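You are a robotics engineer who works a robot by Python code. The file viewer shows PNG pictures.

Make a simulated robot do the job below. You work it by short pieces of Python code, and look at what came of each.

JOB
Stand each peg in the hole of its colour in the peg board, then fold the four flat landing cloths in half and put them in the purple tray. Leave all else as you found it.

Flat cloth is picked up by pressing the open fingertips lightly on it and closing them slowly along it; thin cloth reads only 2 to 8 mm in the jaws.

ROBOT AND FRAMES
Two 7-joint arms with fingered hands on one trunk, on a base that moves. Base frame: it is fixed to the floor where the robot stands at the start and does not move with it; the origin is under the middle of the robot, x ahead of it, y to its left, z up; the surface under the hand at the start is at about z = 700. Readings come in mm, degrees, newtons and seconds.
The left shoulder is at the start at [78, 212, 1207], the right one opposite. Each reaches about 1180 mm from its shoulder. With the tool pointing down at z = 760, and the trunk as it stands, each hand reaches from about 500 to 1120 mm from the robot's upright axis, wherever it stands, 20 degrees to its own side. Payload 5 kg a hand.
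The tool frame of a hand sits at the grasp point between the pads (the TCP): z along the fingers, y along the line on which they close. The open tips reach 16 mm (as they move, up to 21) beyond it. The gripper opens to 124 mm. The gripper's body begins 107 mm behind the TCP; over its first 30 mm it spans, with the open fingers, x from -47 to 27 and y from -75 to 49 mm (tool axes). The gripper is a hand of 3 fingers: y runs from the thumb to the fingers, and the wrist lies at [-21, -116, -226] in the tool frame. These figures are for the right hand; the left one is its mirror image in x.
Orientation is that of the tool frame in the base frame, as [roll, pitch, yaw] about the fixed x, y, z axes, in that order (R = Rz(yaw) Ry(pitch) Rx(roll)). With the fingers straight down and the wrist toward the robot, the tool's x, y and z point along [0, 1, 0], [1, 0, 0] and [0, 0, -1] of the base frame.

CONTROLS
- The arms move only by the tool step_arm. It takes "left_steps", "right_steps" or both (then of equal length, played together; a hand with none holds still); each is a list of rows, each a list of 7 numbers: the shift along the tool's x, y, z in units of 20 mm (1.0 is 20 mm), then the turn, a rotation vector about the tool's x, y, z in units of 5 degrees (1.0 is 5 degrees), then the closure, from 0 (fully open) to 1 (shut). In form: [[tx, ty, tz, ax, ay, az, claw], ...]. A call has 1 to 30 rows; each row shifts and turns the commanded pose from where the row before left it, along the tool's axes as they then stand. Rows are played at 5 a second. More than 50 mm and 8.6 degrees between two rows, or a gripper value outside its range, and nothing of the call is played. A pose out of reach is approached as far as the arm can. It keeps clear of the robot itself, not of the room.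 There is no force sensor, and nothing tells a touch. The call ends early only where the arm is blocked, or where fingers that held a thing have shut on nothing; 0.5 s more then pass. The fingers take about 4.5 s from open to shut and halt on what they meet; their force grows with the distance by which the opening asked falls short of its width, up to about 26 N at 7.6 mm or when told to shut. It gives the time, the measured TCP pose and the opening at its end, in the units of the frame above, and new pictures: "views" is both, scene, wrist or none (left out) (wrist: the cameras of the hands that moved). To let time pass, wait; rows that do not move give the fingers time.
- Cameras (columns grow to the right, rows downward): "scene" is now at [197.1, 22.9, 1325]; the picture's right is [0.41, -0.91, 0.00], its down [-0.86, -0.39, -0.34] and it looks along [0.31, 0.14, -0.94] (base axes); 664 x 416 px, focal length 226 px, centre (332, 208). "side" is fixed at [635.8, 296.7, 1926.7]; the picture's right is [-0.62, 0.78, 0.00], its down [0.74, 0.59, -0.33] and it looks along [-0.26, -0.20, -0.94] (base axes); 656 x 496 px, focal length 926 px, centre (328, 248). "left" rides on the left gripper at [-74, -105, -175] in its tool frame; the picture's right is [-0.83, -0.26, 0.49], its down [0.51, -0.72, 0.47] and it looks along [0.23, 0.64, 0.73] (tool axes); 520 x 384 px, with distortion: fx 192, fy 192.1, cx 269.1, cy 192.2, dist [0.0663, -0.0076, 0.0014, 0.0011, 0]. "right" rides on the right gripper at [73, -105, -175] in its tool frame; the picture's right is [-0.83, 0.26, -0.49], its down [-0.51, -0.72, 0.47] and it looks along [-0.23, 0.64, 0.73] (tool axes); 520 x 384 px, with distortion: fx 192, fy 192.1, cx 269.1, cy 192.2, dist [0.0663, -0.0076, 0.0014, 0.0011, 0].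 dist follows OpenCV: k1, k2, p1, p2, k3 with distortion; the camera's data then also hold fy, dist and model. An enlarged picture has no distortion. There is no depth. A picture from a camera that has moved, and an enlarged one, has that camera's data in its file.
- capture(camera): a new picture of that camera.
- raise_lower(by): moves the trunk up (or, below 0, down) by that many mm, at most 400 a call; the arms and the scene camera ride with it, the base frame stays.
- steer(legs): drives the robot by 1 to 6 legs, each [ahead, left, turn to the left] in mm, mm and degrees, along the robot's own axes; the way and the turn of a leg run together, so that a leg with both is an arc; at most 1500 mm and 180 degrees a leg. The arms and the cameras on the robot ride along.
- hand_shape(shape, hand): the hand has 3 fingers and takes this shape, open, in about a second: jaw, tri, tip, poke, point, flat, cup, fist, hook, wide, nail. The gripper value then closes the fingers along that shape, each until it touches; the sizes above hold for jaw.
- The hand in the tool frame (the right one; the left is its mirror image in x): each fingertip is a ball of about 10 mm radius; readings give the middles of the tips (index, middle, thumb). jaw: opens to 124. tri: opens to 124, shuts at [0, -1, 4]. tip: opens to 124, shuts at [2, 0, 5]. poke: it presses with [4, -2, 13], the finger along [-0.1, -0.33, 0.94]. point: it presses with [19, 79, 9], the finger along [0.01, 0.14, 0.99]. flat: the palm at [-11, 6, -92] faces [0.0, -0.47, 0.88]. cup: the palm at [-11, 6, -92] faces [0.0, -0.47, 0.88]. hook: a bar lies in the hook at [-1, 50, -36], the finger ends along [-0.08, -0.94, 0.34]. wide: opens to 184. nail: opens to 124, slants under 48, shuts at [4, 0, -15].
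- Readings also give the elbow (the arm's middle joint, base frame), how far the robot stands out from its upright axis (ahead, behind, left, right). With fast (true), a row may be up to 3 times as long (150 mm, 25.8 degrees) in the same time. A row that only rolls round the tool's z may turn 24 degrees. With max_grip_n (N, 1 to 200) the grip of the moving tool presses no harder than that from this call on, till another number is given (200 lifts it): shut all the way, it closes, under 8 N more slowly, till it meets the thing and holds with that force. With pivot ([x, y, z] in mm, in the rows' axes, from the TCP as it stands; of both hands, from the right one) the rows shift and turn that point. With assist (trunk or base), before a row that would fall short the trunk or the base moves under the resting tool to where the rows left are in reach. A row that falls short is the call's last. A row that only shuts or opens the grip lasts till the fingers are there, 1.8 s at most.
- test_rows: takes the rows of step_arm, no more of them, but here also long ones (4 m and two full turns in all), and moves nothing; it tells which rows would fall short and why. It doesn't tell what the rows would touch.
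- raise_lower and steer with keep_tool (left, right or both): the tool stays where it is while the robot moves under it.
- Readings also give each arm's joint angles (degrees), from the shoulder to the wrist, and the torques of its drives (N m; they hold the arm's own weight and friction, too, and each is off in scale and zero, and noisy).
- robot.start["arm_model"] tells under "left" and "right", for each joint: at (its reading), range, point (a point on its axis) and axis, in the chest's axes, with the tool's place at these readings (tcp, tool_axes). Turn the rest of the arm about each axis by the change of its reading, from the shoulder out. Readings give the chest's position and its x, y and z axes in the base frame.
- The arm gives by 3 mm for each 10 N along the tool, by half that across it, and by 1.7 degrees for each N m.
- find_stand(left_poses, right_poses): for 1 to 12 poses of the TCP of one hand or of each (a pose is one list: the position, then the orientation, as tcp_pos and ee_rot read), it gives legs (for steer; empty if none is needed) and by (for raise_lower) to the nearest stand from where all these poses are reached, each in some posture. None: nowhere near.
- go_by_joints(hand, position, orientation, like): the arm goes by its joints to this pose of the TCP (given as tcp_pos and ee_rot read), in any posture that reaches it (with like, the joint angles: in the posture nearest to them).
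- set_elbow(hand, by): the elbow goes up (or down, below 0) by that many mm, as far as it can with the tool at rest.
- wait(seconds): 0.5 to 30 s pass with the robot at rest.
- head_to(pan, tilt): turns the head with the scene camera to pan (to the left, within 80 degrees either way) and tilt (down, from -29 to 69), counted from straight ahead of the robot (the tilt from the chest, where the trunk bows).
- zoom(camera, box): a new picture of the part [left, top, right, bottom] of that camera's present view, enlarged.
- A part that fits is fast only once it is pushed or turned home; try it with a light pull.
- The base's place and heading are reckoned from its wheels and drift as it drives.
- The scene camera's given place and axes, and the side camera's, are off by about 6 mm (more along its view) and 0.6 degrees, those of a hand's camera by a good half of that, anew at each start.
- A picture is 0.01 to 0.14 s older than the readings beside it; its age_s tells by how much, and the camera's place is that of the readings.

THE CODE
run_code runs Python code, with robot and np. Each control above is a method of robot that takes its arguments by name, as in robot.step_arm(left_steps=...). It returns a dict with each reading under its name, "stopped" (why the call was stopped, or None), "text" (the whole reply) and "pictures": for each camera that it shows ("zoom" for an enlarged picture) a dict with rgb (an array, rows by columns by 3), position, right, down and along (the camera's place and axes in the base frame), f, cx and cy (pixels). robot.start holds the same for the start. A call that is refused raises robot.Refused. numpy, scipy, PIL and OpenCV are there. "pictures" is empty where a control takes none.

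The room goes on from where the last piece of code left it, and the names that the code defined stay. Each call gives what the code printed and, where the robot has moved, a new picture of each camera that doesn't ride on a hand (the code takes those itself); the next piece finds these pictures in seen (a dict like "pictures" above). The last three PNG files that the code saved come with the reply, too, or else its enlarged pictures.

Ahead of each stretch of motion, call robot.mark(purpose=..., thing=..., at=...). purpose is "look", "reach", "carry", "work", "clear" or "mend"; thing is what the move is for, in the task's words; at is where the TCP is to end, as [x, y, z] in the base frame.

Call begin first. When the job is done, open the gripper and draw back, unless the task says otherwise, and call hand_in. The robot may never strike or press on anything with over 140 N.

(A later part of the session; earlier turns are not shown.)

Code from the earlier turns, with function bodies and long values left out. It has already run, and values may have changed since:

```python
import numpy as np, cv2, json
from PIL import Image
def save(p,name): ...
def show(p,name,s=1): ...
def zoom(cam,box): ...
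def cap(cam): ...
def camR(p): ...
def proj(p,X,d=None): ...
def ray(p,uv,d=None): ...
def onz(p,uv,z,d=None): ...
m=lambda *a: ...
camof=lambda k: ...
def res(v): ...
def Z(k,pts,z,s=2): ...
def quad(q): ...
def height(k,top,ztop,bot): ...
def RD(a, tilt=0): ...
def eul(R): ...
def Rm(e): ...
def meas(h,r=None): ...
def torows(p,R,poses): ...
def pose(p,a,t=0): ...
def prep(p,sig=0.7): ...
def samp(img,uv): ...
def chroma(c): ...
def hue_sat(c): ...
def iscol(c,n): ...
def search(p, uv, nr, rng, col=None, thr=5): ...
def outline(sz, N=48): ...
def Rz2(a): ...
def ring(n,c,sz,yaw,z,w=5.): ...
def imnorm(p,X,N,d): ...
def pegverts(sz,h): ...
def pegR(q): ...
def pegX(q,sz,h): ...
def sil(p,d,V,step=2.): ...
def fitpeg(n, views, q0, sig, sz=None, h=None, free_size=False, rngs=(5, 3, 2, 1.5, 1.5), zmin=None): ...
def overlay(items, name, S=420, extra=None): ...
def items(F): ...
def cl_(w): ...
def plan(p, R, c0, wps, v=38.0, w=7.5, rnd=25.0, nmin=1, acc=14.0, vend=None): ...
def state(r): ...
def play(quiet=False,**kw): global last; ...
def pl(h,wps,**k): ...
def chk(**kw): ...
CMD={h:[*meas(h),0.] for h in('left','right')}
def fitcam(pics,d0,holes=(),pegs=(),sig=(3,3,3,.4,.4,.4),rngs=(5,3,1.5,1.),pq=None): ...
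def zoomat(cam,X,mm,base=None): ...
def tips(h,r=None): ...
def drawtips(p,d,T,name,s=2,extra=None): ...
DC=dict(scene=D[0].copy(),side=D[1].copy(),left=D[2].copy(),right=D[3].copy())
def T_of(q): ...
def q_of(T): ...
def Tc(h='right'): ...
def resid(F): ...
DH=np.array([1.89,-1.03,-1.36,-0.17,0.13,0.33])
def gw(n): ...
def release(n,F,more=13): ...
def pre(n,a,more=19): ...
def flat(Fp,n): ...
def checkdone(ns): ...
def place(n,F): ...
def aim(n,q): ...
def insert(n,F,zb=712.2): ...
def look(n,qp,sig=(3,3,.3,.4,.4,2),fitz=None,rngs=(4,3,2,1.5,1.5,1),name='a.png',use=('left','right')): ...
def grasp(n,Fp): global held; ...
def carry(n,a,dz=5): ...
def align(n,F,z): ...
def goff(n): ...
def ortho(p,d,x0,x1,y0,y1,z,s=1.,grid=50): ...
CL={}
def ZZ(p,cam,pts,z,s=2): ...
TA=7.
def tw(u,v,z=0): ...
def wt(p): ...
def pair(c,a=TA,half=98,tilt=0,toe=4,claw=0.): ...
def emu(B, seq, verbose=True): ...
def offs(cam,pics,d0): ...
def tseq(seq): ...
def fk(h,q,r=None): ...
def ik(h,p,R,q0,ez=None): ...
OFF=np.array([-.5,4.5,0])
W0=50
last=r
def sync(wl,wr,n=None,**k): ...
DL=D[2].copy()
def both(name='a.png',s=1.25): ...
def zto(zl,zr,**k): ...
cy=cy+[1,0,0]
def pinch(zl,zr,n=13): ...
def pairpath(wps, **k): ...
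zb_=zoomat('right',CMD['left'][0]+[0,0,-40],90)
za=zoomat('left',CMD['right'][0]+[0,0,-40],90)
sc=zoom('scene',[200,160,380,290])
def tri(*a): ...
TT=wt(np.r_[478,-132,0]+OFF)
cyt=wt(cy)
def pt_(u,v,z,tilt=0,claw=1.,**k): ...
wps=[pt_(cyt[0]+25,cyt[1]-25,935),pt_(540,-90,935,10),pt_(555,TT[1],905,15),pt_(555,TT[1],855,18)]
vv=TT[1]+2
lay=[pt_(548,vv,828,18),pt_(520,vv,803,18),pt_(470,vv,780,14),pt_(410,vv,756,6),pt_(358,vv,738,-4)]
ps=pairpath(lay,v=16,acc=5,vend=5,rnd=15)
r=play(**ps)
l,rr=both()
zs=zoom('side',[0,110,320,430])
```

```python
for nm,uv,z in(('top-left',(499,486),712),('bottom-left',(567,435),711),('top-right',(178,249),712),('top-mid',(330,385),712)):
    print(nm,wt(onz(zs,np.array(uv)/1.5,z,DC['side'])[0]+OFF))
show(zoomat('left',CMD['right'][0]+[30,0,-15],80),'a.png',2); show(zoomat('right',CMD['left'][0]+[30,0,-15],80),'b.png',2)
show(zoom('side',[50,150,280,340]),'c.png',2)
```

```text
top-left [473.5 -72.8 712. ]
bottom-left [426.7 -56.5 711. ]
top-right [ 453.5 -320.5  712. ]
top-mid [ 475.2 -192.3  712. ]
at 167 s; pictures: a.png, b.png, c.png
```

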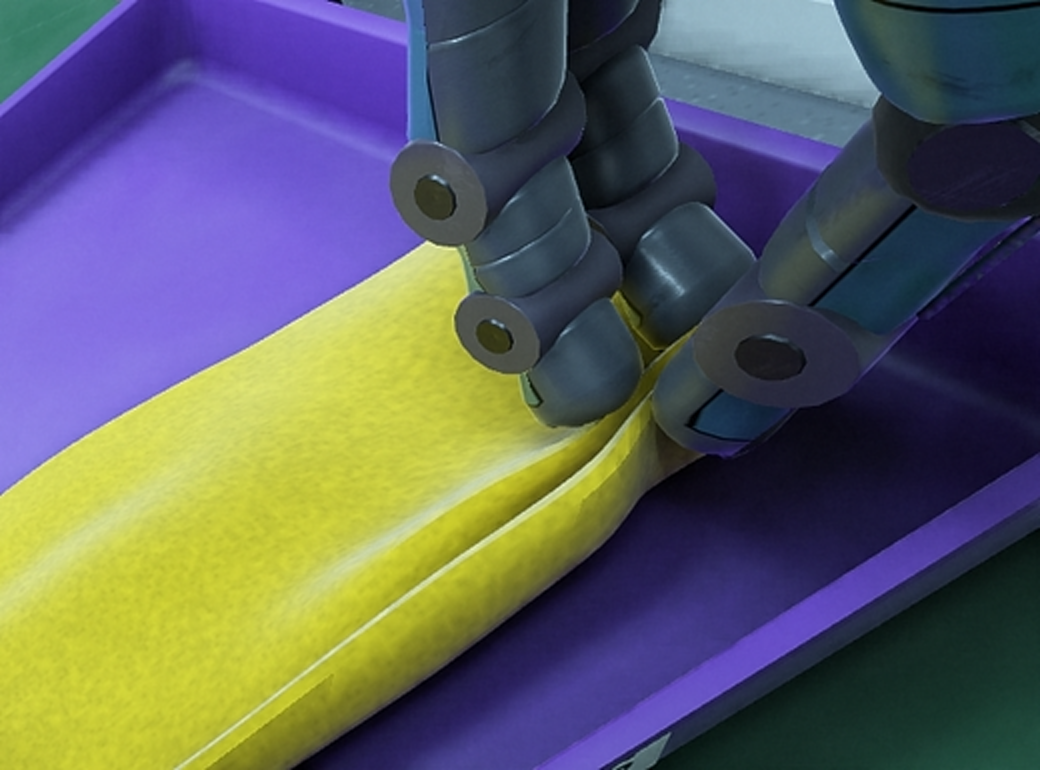

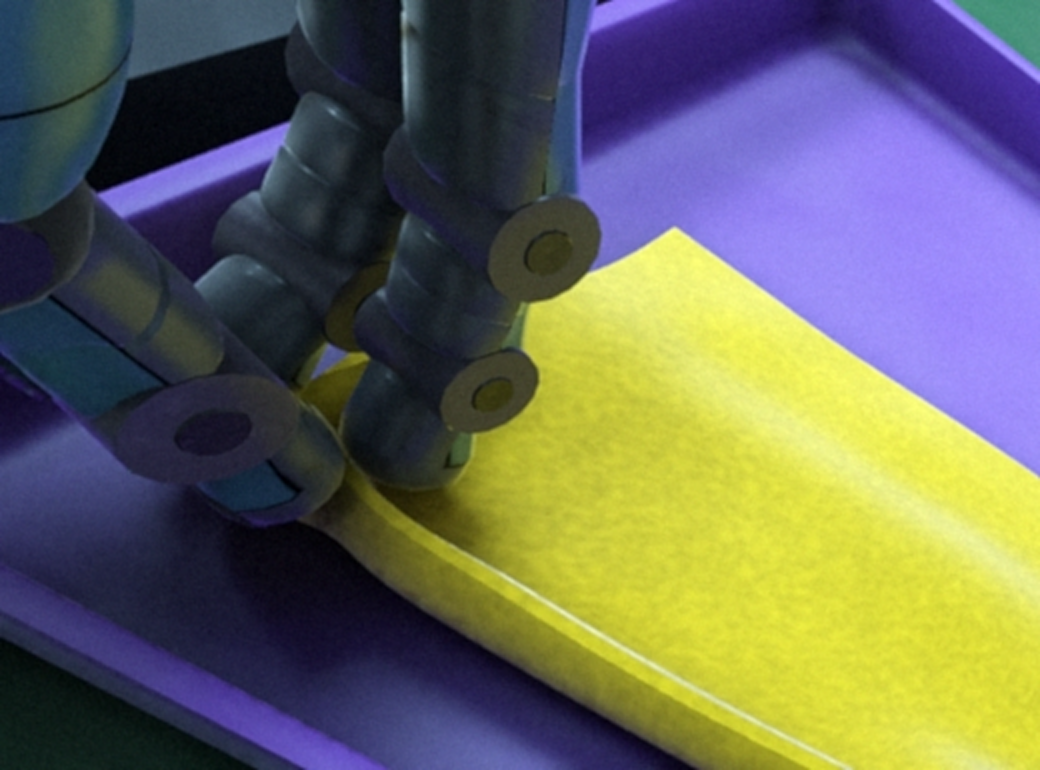

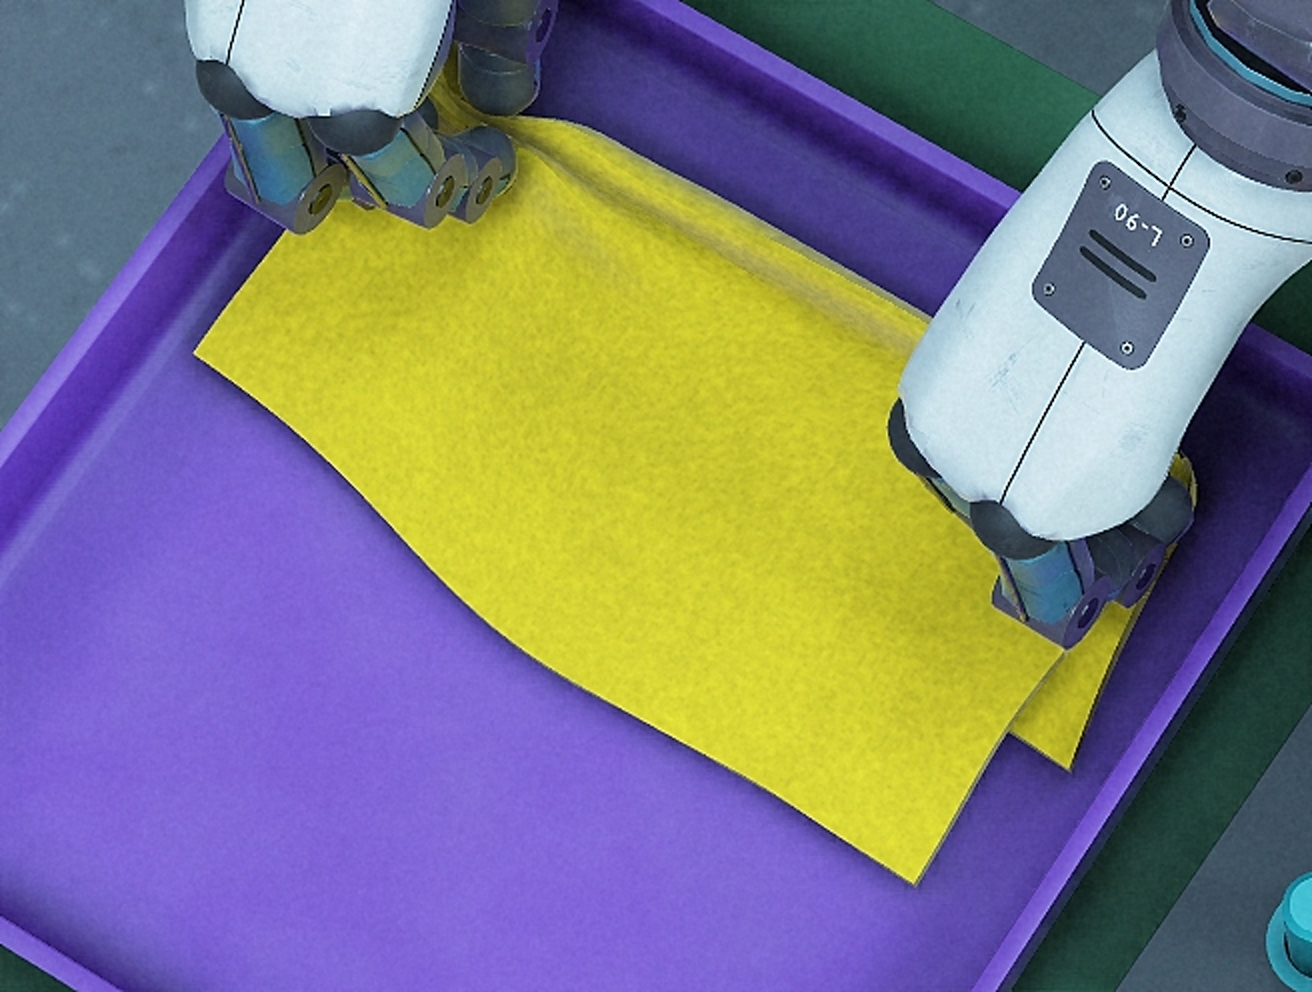

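```python
upw=[pt_(372,vv,800,-4),pt_(385,vv,848,-8)]
lay=[pt_(400,vv,828,-10),pt_(430,vv,805,-10),pt_(475,vv,780,-6),pt_(520,vv,757,0),pt_(558,vv,738,5)]
print(tseq(upw+lay))
robot.mark(purpose='mend',thing='yellow landing cloth',at=list(map(float,lay[-1]['right'][0])))
ps=pairpath(upw,v=20,acc=6,vend=6); r=play(**ps)
l,rr=both()
ps=pairpath(lay,v=16,acc=5,vend=5,rnd=15); assert chk(**ps)
r=play(**ps); print(r['left_joint angles'],r['right_joint angles'])
l2,rr2=both('c.png'); zs=zoom('side',[0,190,290,430]); show(zs,'b.png',1.5)
```

```text
every row is in reach
left [392.7 -37.1 848.7] [-172.     0.4   93. ] w 0.0 err [0.2 0.1 0.7] [ 0.2  0.  -0. ]
right [ 416.1 -231.4  849.2] [-172.1   -0.6  101.1] w 4.1 err [-0.2  0.3  1.2] [ 0.1 -0.1  0.1]
t 169.1 stopped None
test ['every row is in reach']
left [564.2 -15.8 739. ] [175.1  -0.5  93.1] w 0.0 err [0.  0.3 1. ] [0.1 0.1 0.1]
right [ 588.5 -210.3  739. ] [175.1   0.2 101.1] w 4.0 err [0.4 0.3 1. ] [0.1 0.1 0.1]
t 174.8 stopped None
[95.6, -10.8, -92.7, 69.2, 25.1, -77.4, 84.8] [80.9, 77.0, -74.8, 91.8, 63.2, -27.6, 24.0]
at 175 s; pictures: scene, side, a.png, c.png, b.png
```

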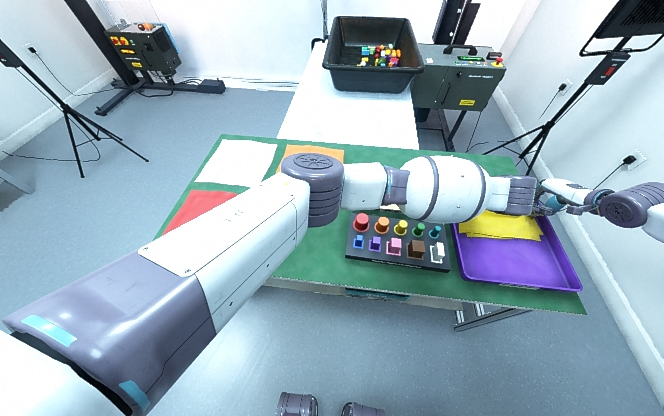

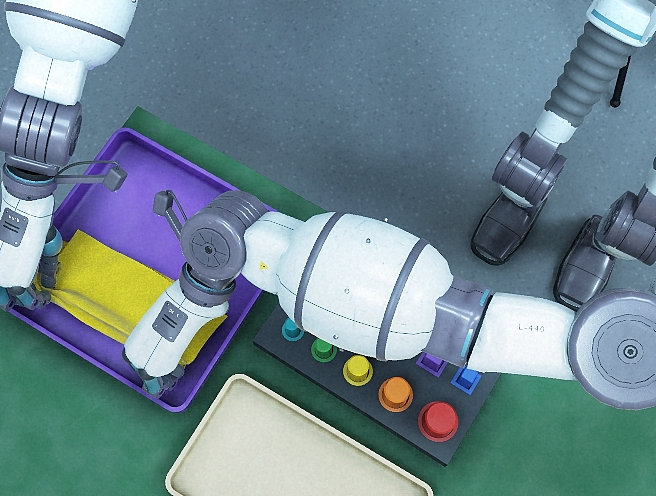

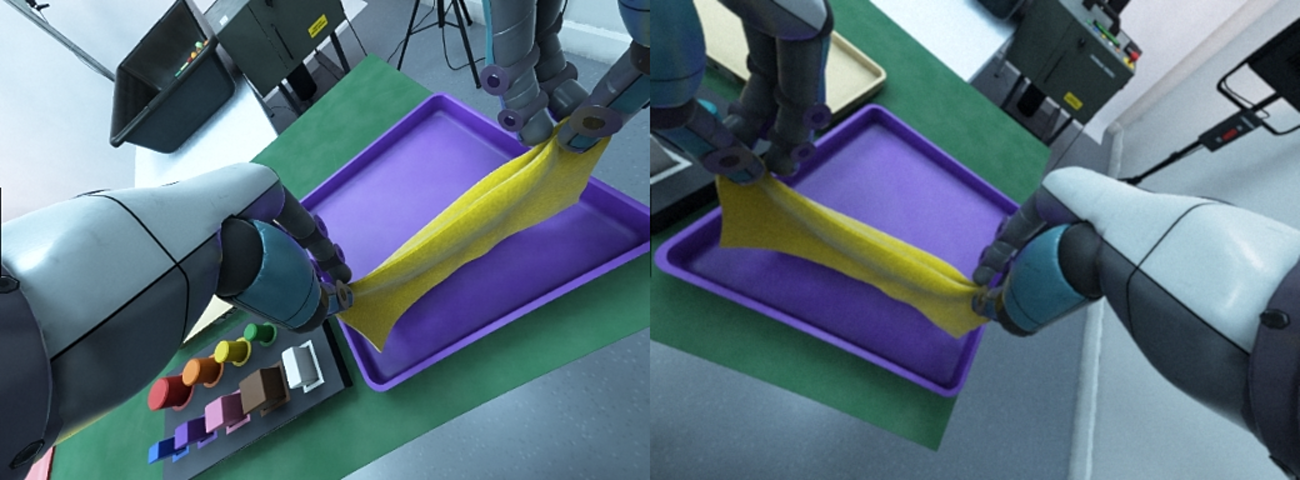

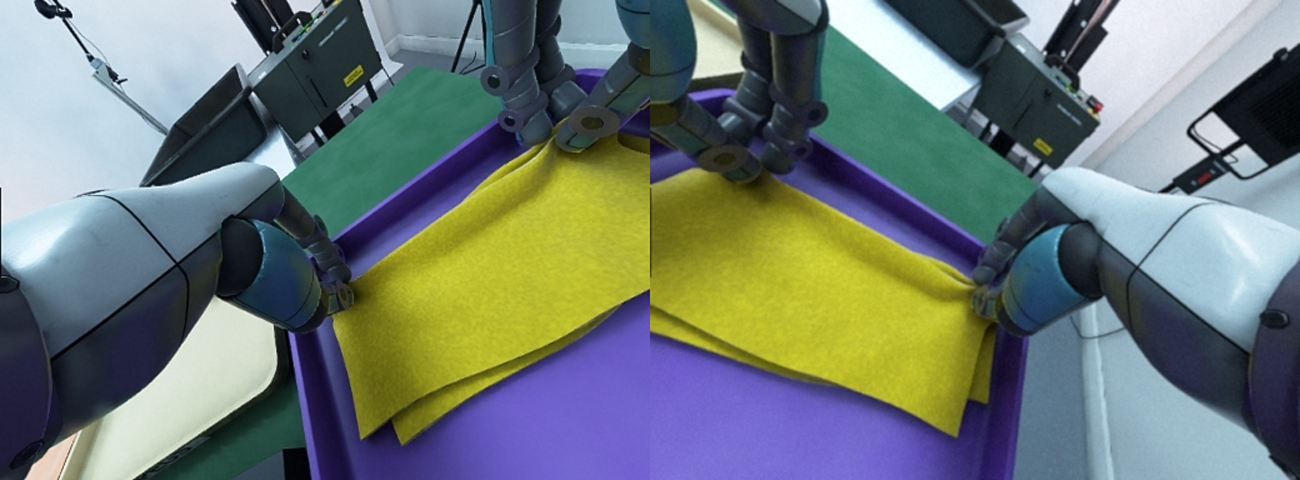

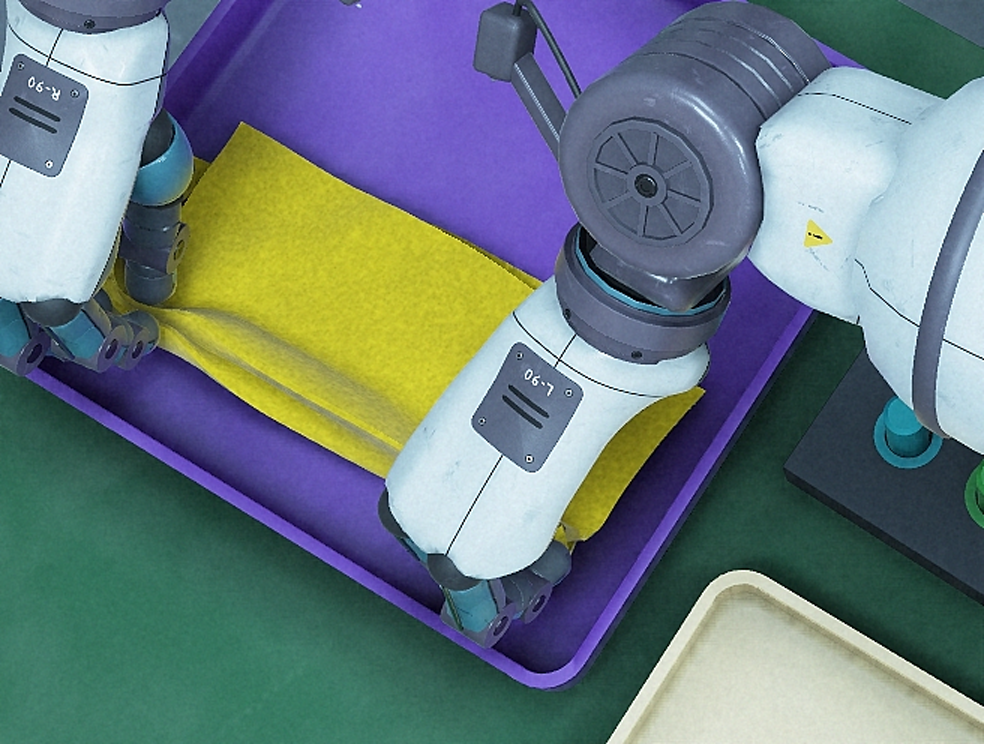

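```python
for nm,p,d,uv,z in(('top-left',l2,DL,(361,440),716),('bot-left',l2,DL,(402,446),711),('top-right',rr2,DH,(958-650,437),714),('bot-right',rr2,DH,(989-650,403),711)):
    print(nm,wt(onz(p,np.array(uv)/1.25,z,d)[0]))
def letgo(name,u,v,z,tilt,du=0,w=24):
    robot.mark(purpose='clear',thing=name+' landing cloth',at=list(map(float,pt_(u,v,z+70)['right'][0])))
    seq=[pt_(u+du*t,v,z,tilt,claw=cl_(w*t)) for t in (.25,.5,.75,1,1,1)]
    play(left=[s['left'] for s in seq],right=[s['right'] for s in seq],quiet=True)
    return play(**pairpath([pt_(u+du,v,z+35,tilt,claw=cl_(w+4)),pt_(u+du-5,v+10,z+85,0,claw=cl_(w+14))],v=22,acc=7,vend=14))
r=letgo('yellow',558,vv,738,5)
l2,rr2=both('c.png'); zs=zoom('side',[0,190,290,430]); show(zs,'b.png',1.5)
```

```text
top-left [457.4 -63.4 716. ]
bot-left [447.  -86.3 711. ]
top-right [ 463.  -302.8  714. ]
bot-right [ 489.5 -321.6  711. ]
left [557.7  -6.6 824. ] [179.8   0.2  93. ] w 36.6 err [-0.3  0.2  1. ] [-0.2 -0.2  0. ]
right [ 581.8 -201.2  824.4] [179.9   0.2 101. ] w 35.3 err [-0.1  0.1  1.4] [-0.2 -0.1  0. ]
t 179.0 stopped None
at 179 s; pictures: scene, side, c.png, b.png
```

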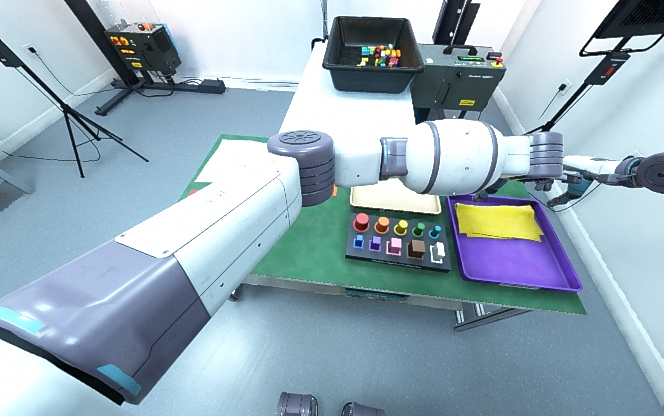

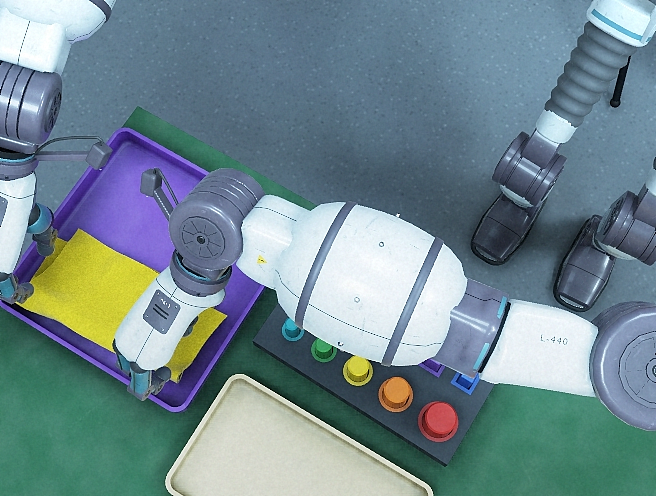

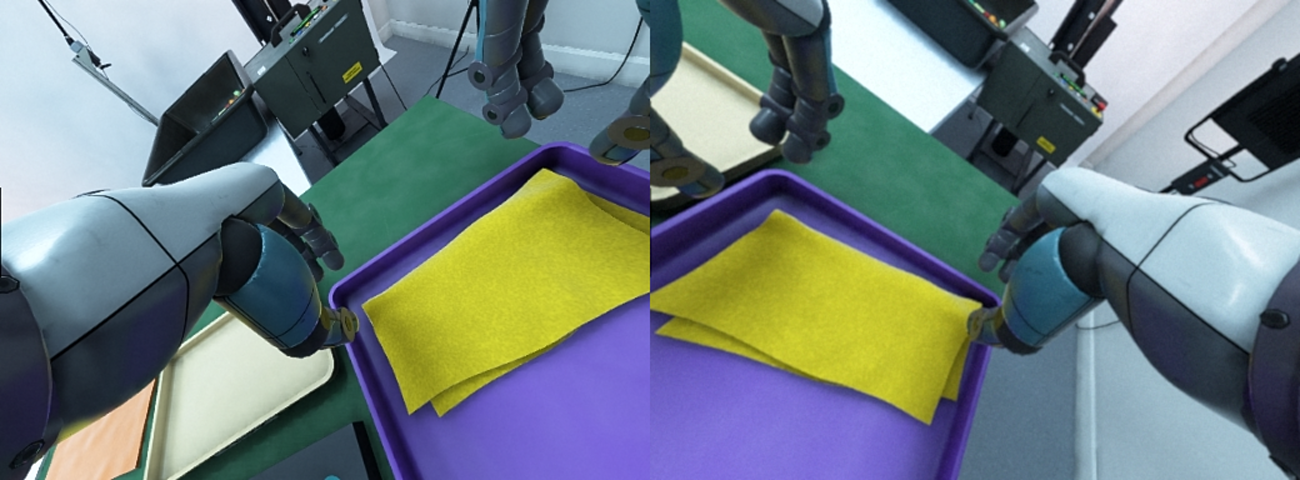

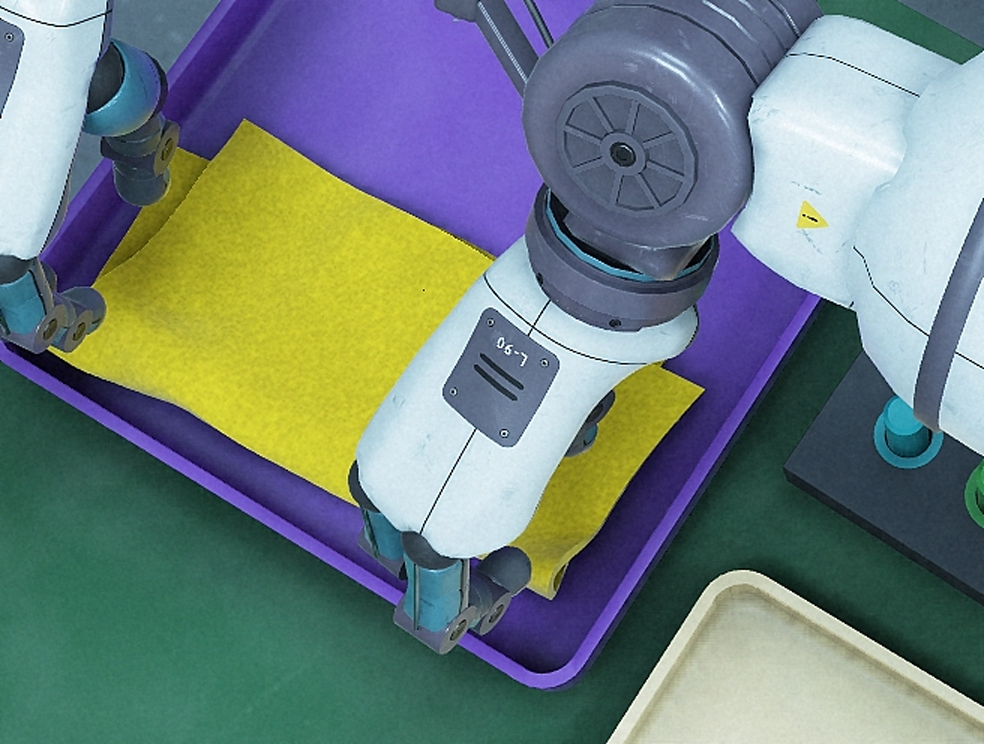

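```python
HF=96
def pt_(u,v,z,tilt=0,claw=1.,half=None,**k): return pair(tw(u,v,z),tilt=tilt,claw=claw,half=half or HF,**k)
CT={n:wt(q.mean(0)+OFF) for n,q in CL.items()}; print(CT)
def hover(n,du,via):
    u,v,_=CT[n]; u+=du
    wps=[pt_(*w,claw=cl_(W0)) for w in via]+[pt_(u,v-15,800,claw=cl_(W0)),pt_(u,v,738,claw=cl_(W0))]
    ps=pairpath(wps,v=44,acc=14,vend=7,rnd=30); print(len(ps['left']),tseq(wps))
    assert chk(**ps)
    robot.mark(purpose='reach',thing=n+' landing cloth',at=list(map(float,pt_(u,v,719)['right'][0])))
    r=play(**ps); print(r['left_joint angles'],r['right_joint angles']); return topview(u,v)
def orthoT(p,d,u,v,z,w=160,s=1.7):
    us=np.arange(u+w,u-w,-1/s); vs=np.arange(v+w,v-w,-1/s); Vv,U=np.meshgrid(vs,us); xy=np.c_[U.ravel(),Vv.ravel()]@Rz2(TA).T
    W=np.c_[xy,np.full(U.size,z)]; uv=proj(p,W,d).reshape(*U.shape,2).astype(np.float32)-.5; uv[((W-p['position'])@p['along']<20).reshape(U.shape)]=-10
    im=cv2.remap(np.ascontiguousarray(p['rgb'].astype(np.uint8)),uv[...,0],uv[...,1],cv2.INTER_CUBIC)
    for a in np.arange(-150,151,25):
        r_=int((w-a)*s)
        if a%50==0: cv2.putText(im,str(a),(2,r_+4),0,.4,(255,0,255),1); cv2.putText(im,str(a),(r_-10,12),0,.4,(255,0,255),1)
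        for b in np.arange(-150,151,25): cv2.drawMarker(im,(int((w-b)*s),r_),(0,0,0) if a else (255,0,255),cv2.MARKER_CROSS,5)
    return im
def topview(u,v,name='b.png',z=708):
    l,rr=both(); Image.fromarray(np.hstack([orthoT(l,DL,u,v,z),orthoT(rr,DH,u,v,z)])).save(name); return l,rr
l,rr=hover('orange',11,[(640,250,835)])
```

```text
{'red': array([390.5, 753.8, 707. ]), 'yellow': array([394.9, 466.8, 707. ]), 'orange': array([685.9, 472.8, 707. ]), 'white': array([679.9, 761.6, 707. ])}
20 every row is in reach
test ['every row is in reach']
left [622.3 650.3 738.4] [179.9   0.1  92.9] w 49.2 err [-0.1  0.8  0.4] [-0.1 -0.1 -0.1]
right [646.1 458.9 740.1] [179.8   0.1 100.9] w 47.2 err [ 0.3 -0.1  2.1] [-0.1 -0.2 -0.1]
t 183.4 stopped None
[95.1, 48.4, -82.6, 85.1, 48.6, -48.2, 45.5] [93.0, 14.8, -78.9, 76.1, 31.5, -68.0, 62.9]
at 183 s; pictures: scene, side, a.png, b.png
```

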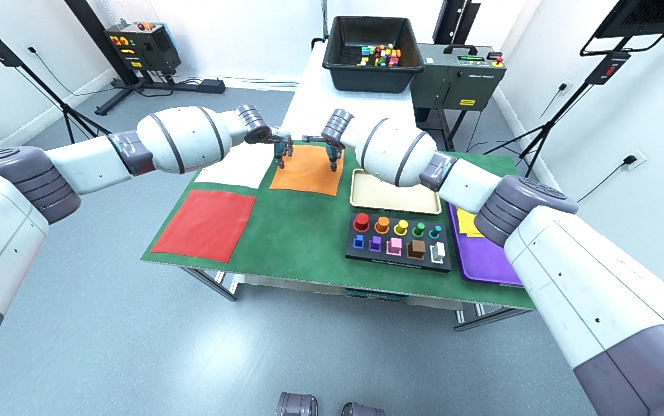

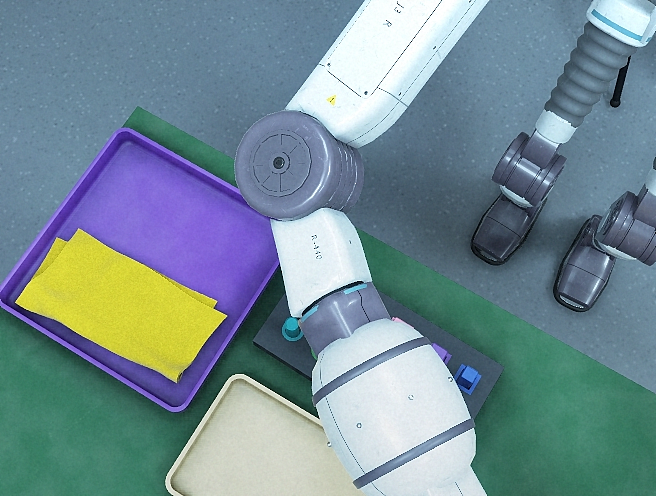

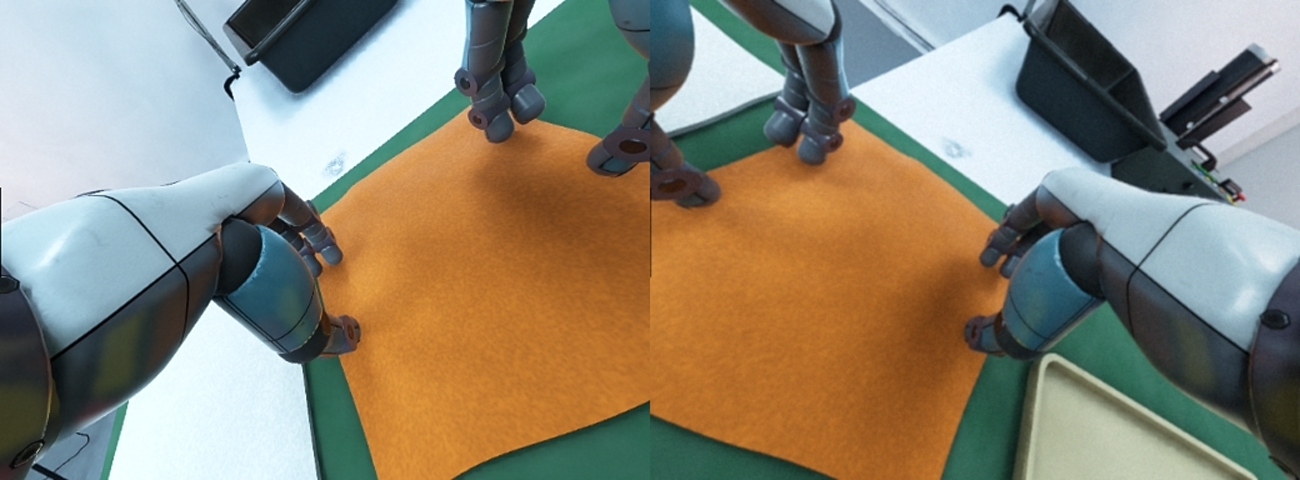

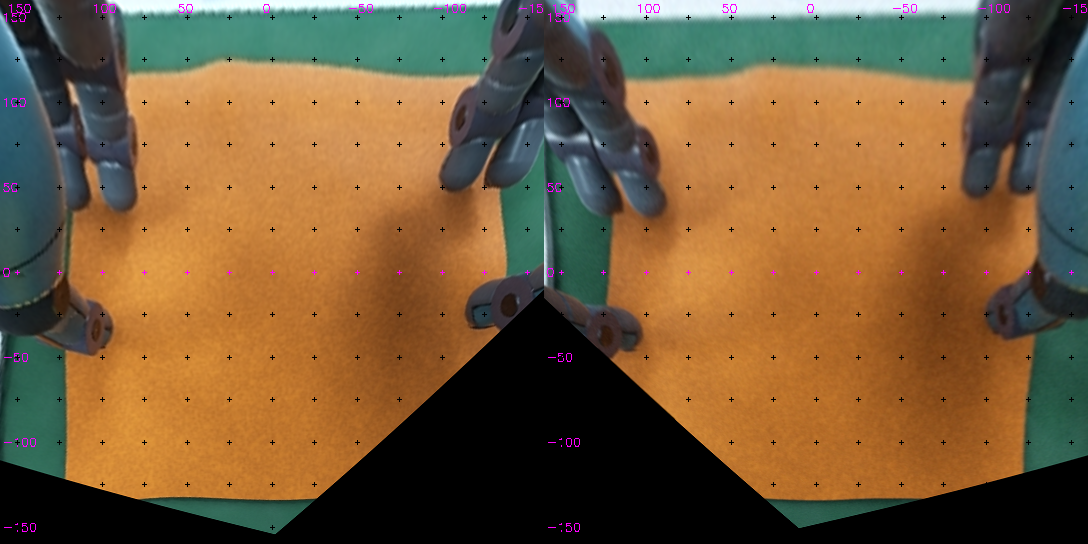

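```python
def press(u,v,zl,zr):
    b=pt_(u,v,0,claw=cl_(W0)); w={h:(np.r_[b[h][0][:2],z],b[h][1],b[h][2]) for h,z in(('left',zl),('right',zr))}
    t0={h:np.array(last[h+'_joint torques']) for h in w}
    r=play(**sync([w['left']],[w['right']],n=4,vend=3)); print(tips('left')[:,2],tips('right')[:,2]); print('dtorque',[np.array(last[h+'_joint torques'])-t0[h] for h in w]); return r
uu,vc=CT['orange'][0]+12,CT['orange'][1]-5
r=press(uu,vc,719.3,718)
```

```text
left [624.1 647.  722.9] [179.6   0.   93.1] w 50.0 err [0.1 2.3 3.6] [ 0.  -0.4  0.1]
right [646.9 454.5 720.7] [179.7   0.1 100.9] w 47.5 err [-0.5  0.4  2.7] [-0.  -0.3 -0.1]
t 184.6 stopped None
[718.4 718.5 719.6] [715.7 715.9 717.1]
dtorque [array([-3.4, -1.8, -2.8, -0.1,  0.4, -0.2, -0. ]), array([-2.4,  1.2, -2.5,  0.2,  0.3, -0.2,  0. ])]
at 185 s; pictures: scene, side
```

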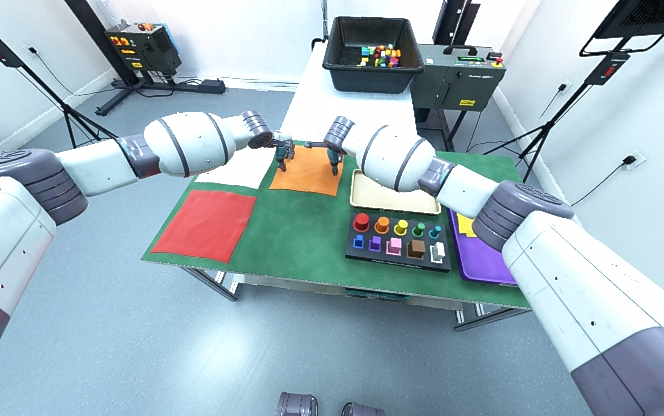

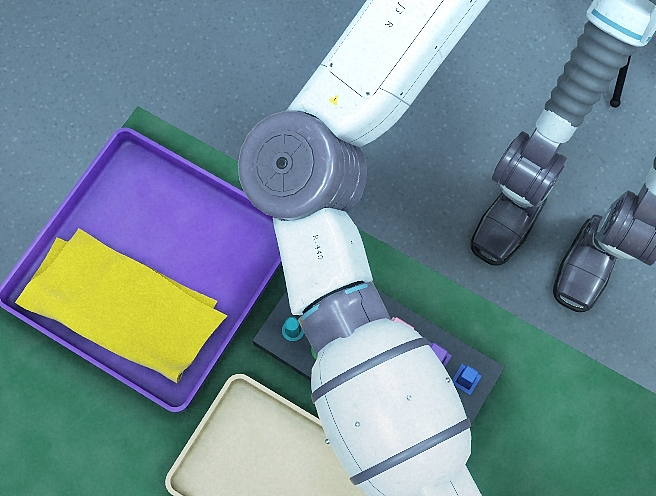

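```python
robot.mark(purpose='work',thing='orange landing cloth',at=list(map(float,CMD['right'][0])))
pinch(719.2,717.2)
l,rr=topview(uu,vc)
za=zoomat('left',CMD['right'][0],60); zb_=zoomat('right',CMD['left'][0],60); Image.fromarray(np.hstack([zb_['rgb'],za['rgb']]).astype(np.uint8)).save('c.png')
```

```text
left [624.9 645.4 722.5] [179.6   0.1  93. ] w 10.8 err [0.9 0.7 3.3] [-0.1 -0.4  0. ]
right [647.8 453.8 720.1] [179.8   0.1 100.8] w 8.2 err [ 0.4 -0.3  2.9] [-0.1 -0.2 -0.2]
t 188.5 stopped None
[[-8.3, 13.3, 3.4], [16.1, 14.0, 3.4], [-0.6, -8.1, 0.9]] [[9.4, 11.9, 4.1], [-15.6, 11.1, 3.2], [2.9, -7.5, 0.9]]
at 188 s; pictures: scene, side, a.png, b.png, c.png
```

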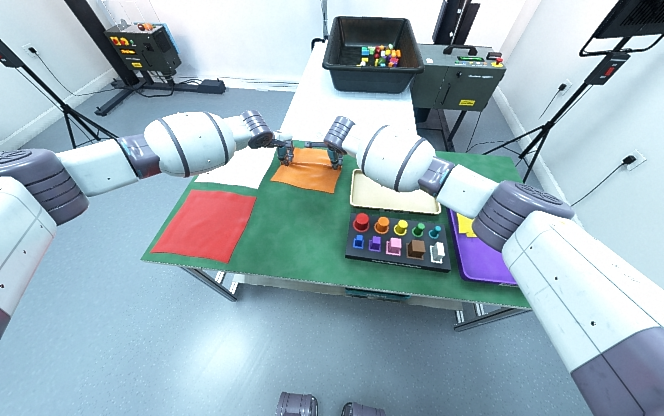

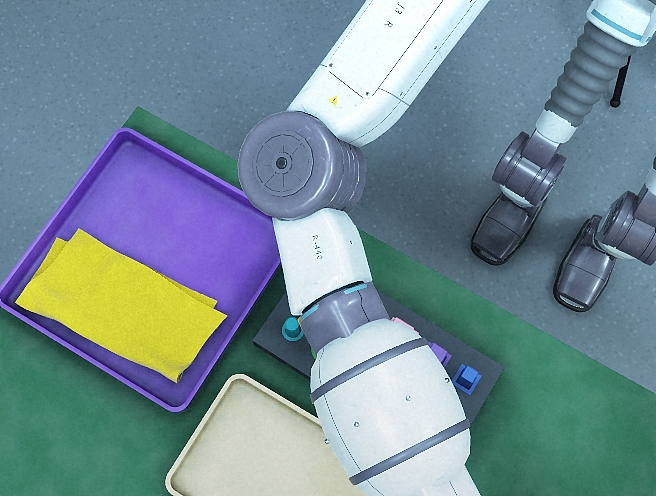

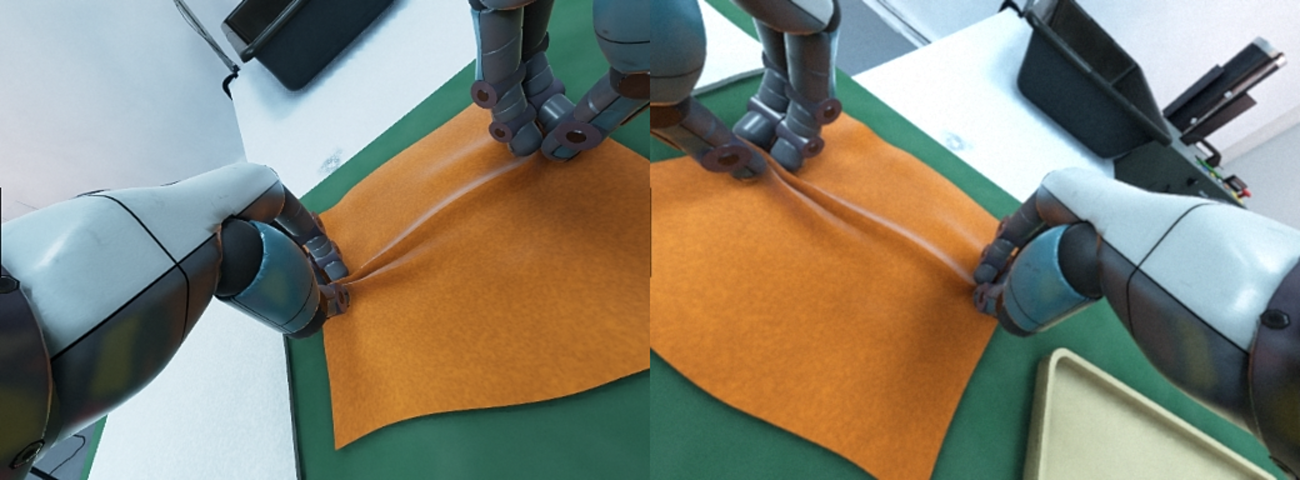

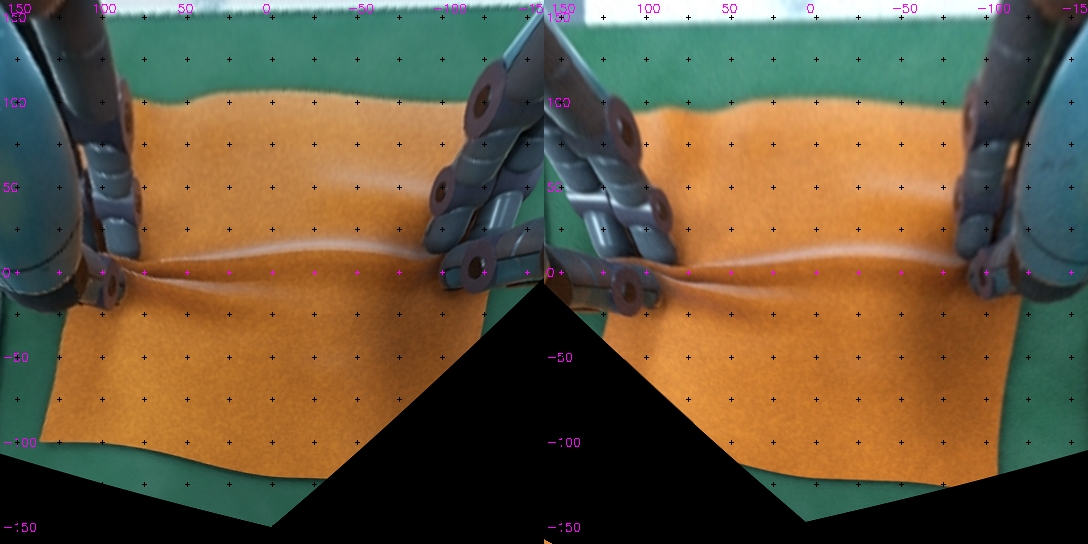

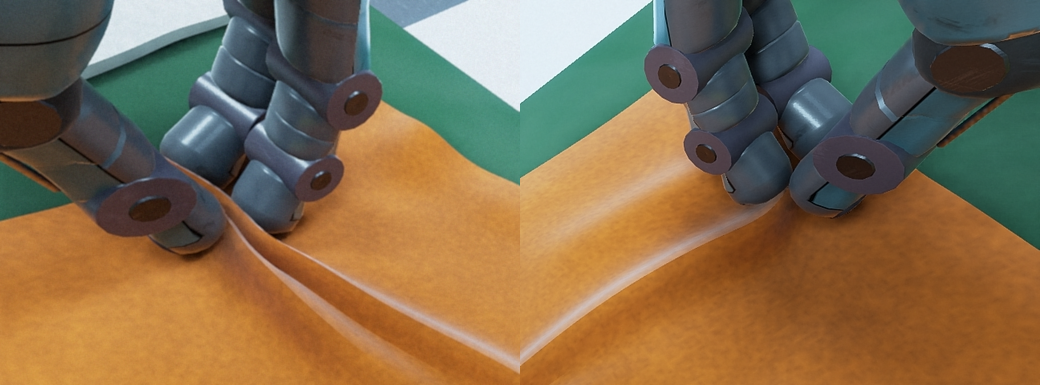

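```python
p,R,_=CMD['left']; e_u=tw(1,0)
robot.mark(purpose='mend',thing='orange landing cloth',at=list(map(float,p+6*e_u)))
ps=[(p+[0,0,3],R,cl_(8)),(p+[0,0,5],R,cl_(16)),(p+[0,0,8],R,cl_(24)),(p+[0,0,11],R,cl_(28)),(p+[0,0,14]+3*e_u,R,cl_(28)),(p+[0,0,15]+5*e_u,R,cl_(28))]
r=play(left=ps)
l,rr=topview(uu,vc)
za=zoomat('left',CMD['right'][0],60); zb_=zoomat('right',CMD['left'][0],60); Image.fromarray(np.hstack([zb_['rgb'],za['rgb']]).astype(np.uint8)).save('c.png')
```

```text
left [629.1 646.9 734.9] [179.9   0.1  93. ] w 26.6 err [0.2 1.6 0.7] [-0.1 -0.1  0. ]
right [647.8 454.1 720.1] [179.8   0.1 100.9] w 6.9 err [ 0.4 -0.   2.9] [-0.1 -0.2 -0.1]
t 190.0 stopped None
at 190 s; pictures: scene, side, a.png, b.png, c.png
```

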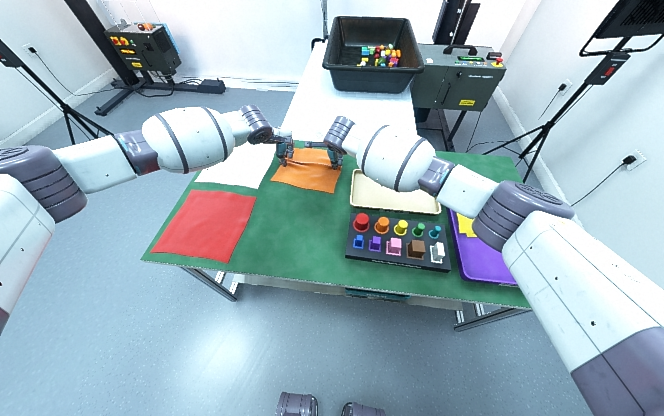

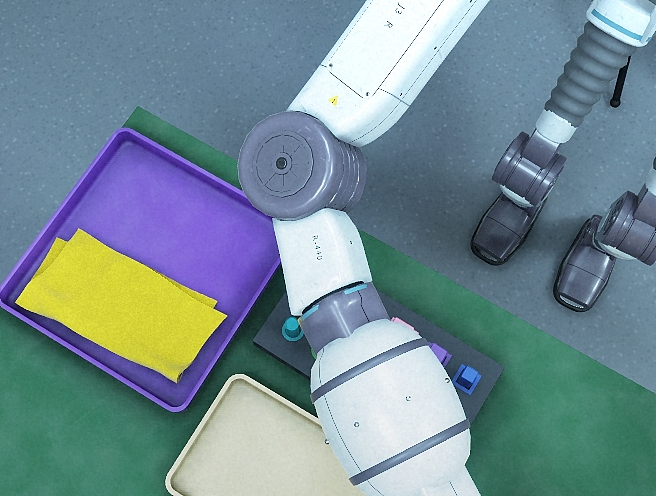

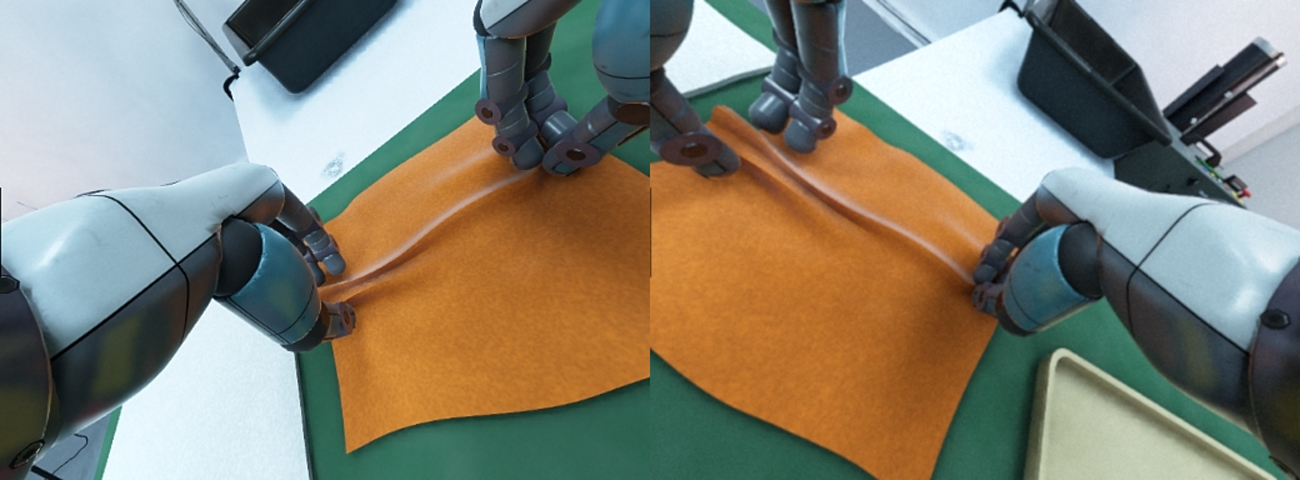

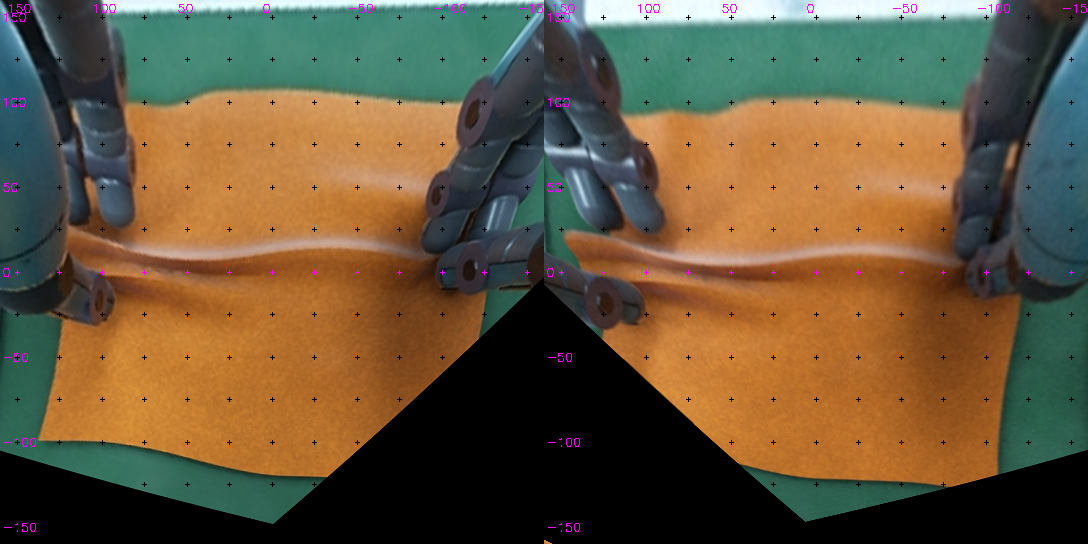

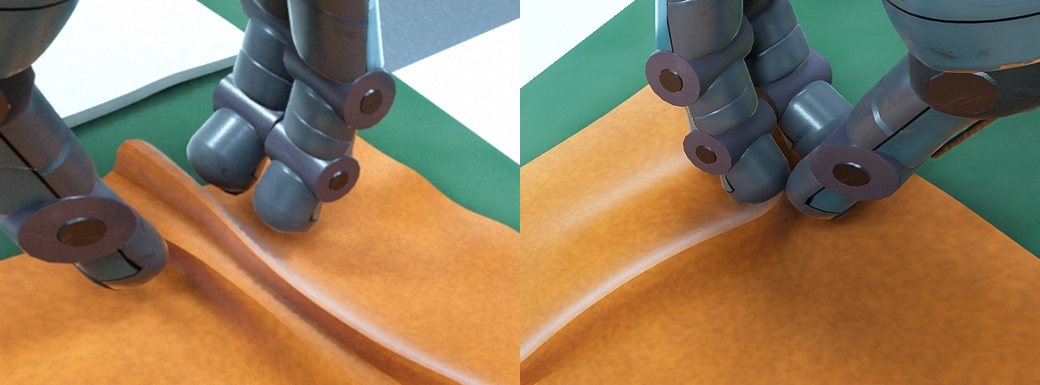

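```python
zl_=zoomat('left',tw(uu,vc+85,715),60); zr_=zoomat('right',tw(uu,vc+85,715),60)
def orthoS(p,d,u,v,z,w=55,s=4):
    us=np.arange(u+w,u-w,-1/s); vs=np.arange(v+w,v-w,-1/s); Vv,U=np.meshgrid(vs,us); xy=np.c_[U.ravel(),Vv.ravel()]@Rz2(TA).T
    W=np.c_[xy,np.full(U.size,z)]; uv=proj(p,W,d).reshape(*U.shape,2).astype(np.float32)-.5
    im=cv2.remap(np.ascontiguousarray(p['rgb'].astype(np.uint8)),uv[...,0],uv[...,1],cv2.INTER_CUBIC)
    for a in np.arange(-50,51,10):
        r_=int((w-a)*s); cv2.putText(im,str(a),(2,r_+4),0,.4,(255,0,255),1)
        for b in np.arange(-50,51,10): cv2.drawMarker(im,(int((w-b)*s),r_),(0,0,0) if a and b else (255,0,255),cv2.MARKER_CROSS,5)
    return im
Image.fromarray(np.vstack([np.hstack([orthoS(zl_,DL,uu,vc+96,z),orthoS(zr_,DH,uu,vc+96,z)]) for z in(712,722)])).save('a.png')
print([wt(t)-[uu,vc+96,0] for t in tips('left')])
```

```text
[array([ 27.6,  -8.8, 729.8]), array([ 29.4,  15.8, 730.4]), array([-19.3,   3.7, 730.8])]
at 190 s; pictures: a.png
```

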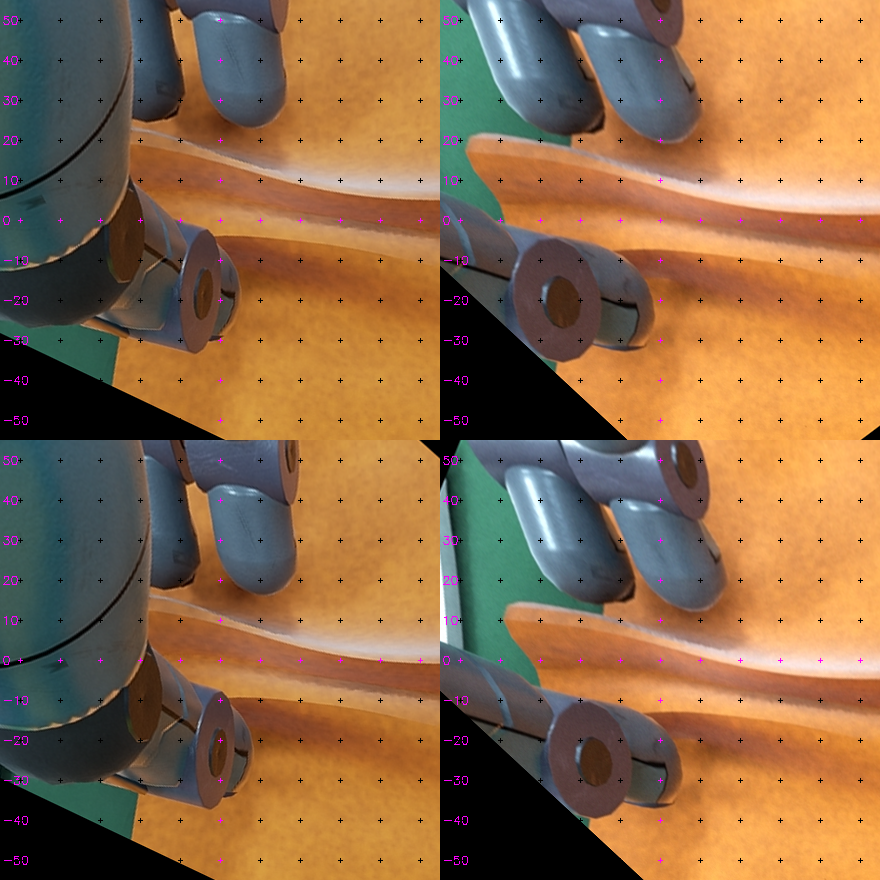

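```python
b=pt_(uu+9,vc,720.5); pL,RL,_=b['left']
ps=[(pL+[0,0,13],RL,cl_(22)),(pL+[0,0,10],RL,cl_(16)),(pL+[0,0,6],RL,cl_(15)),(pL+[0,0,2.5],RL,cl_(15)),(pL,RL,cl_(15)),(pL,RL,cl_(15))]+[(pL,RL,cl_(w)) for w in(11,7,3,0,0)]
r=play(left=ps); print(r['left_fingertips'])
l,rr=topview(uu,vc)
za=zoomat('left',CMD['right'][0],60); zb_=zoomat('right',CMD['left'][0],60); Image.fromarray(np.hstack([zb_['rgb'],za['rgb']]).astype(np.uint8)).save('c.png')
```

```text
left [633.8 645.6 723.7] [179.6   0.2  92.9] w 9.8 err [ 0.9 -0.2  3.2] [-0.2 -0.4 -0.1]
right [647.7 454.  720.2] [179.7   0.1 100.9] w 6.9 err [ 0.3 -0.1  3. ] [-0.  -0.3 -0.1]
t 192.6 stopped None
[[-7.4, 11.7, 3.4], [15.5, 15.1, 3.9], [-2.2, -11.1, 3.0]]
at 193 s; pictures: scene, side, a.png, b.png, c.png
```

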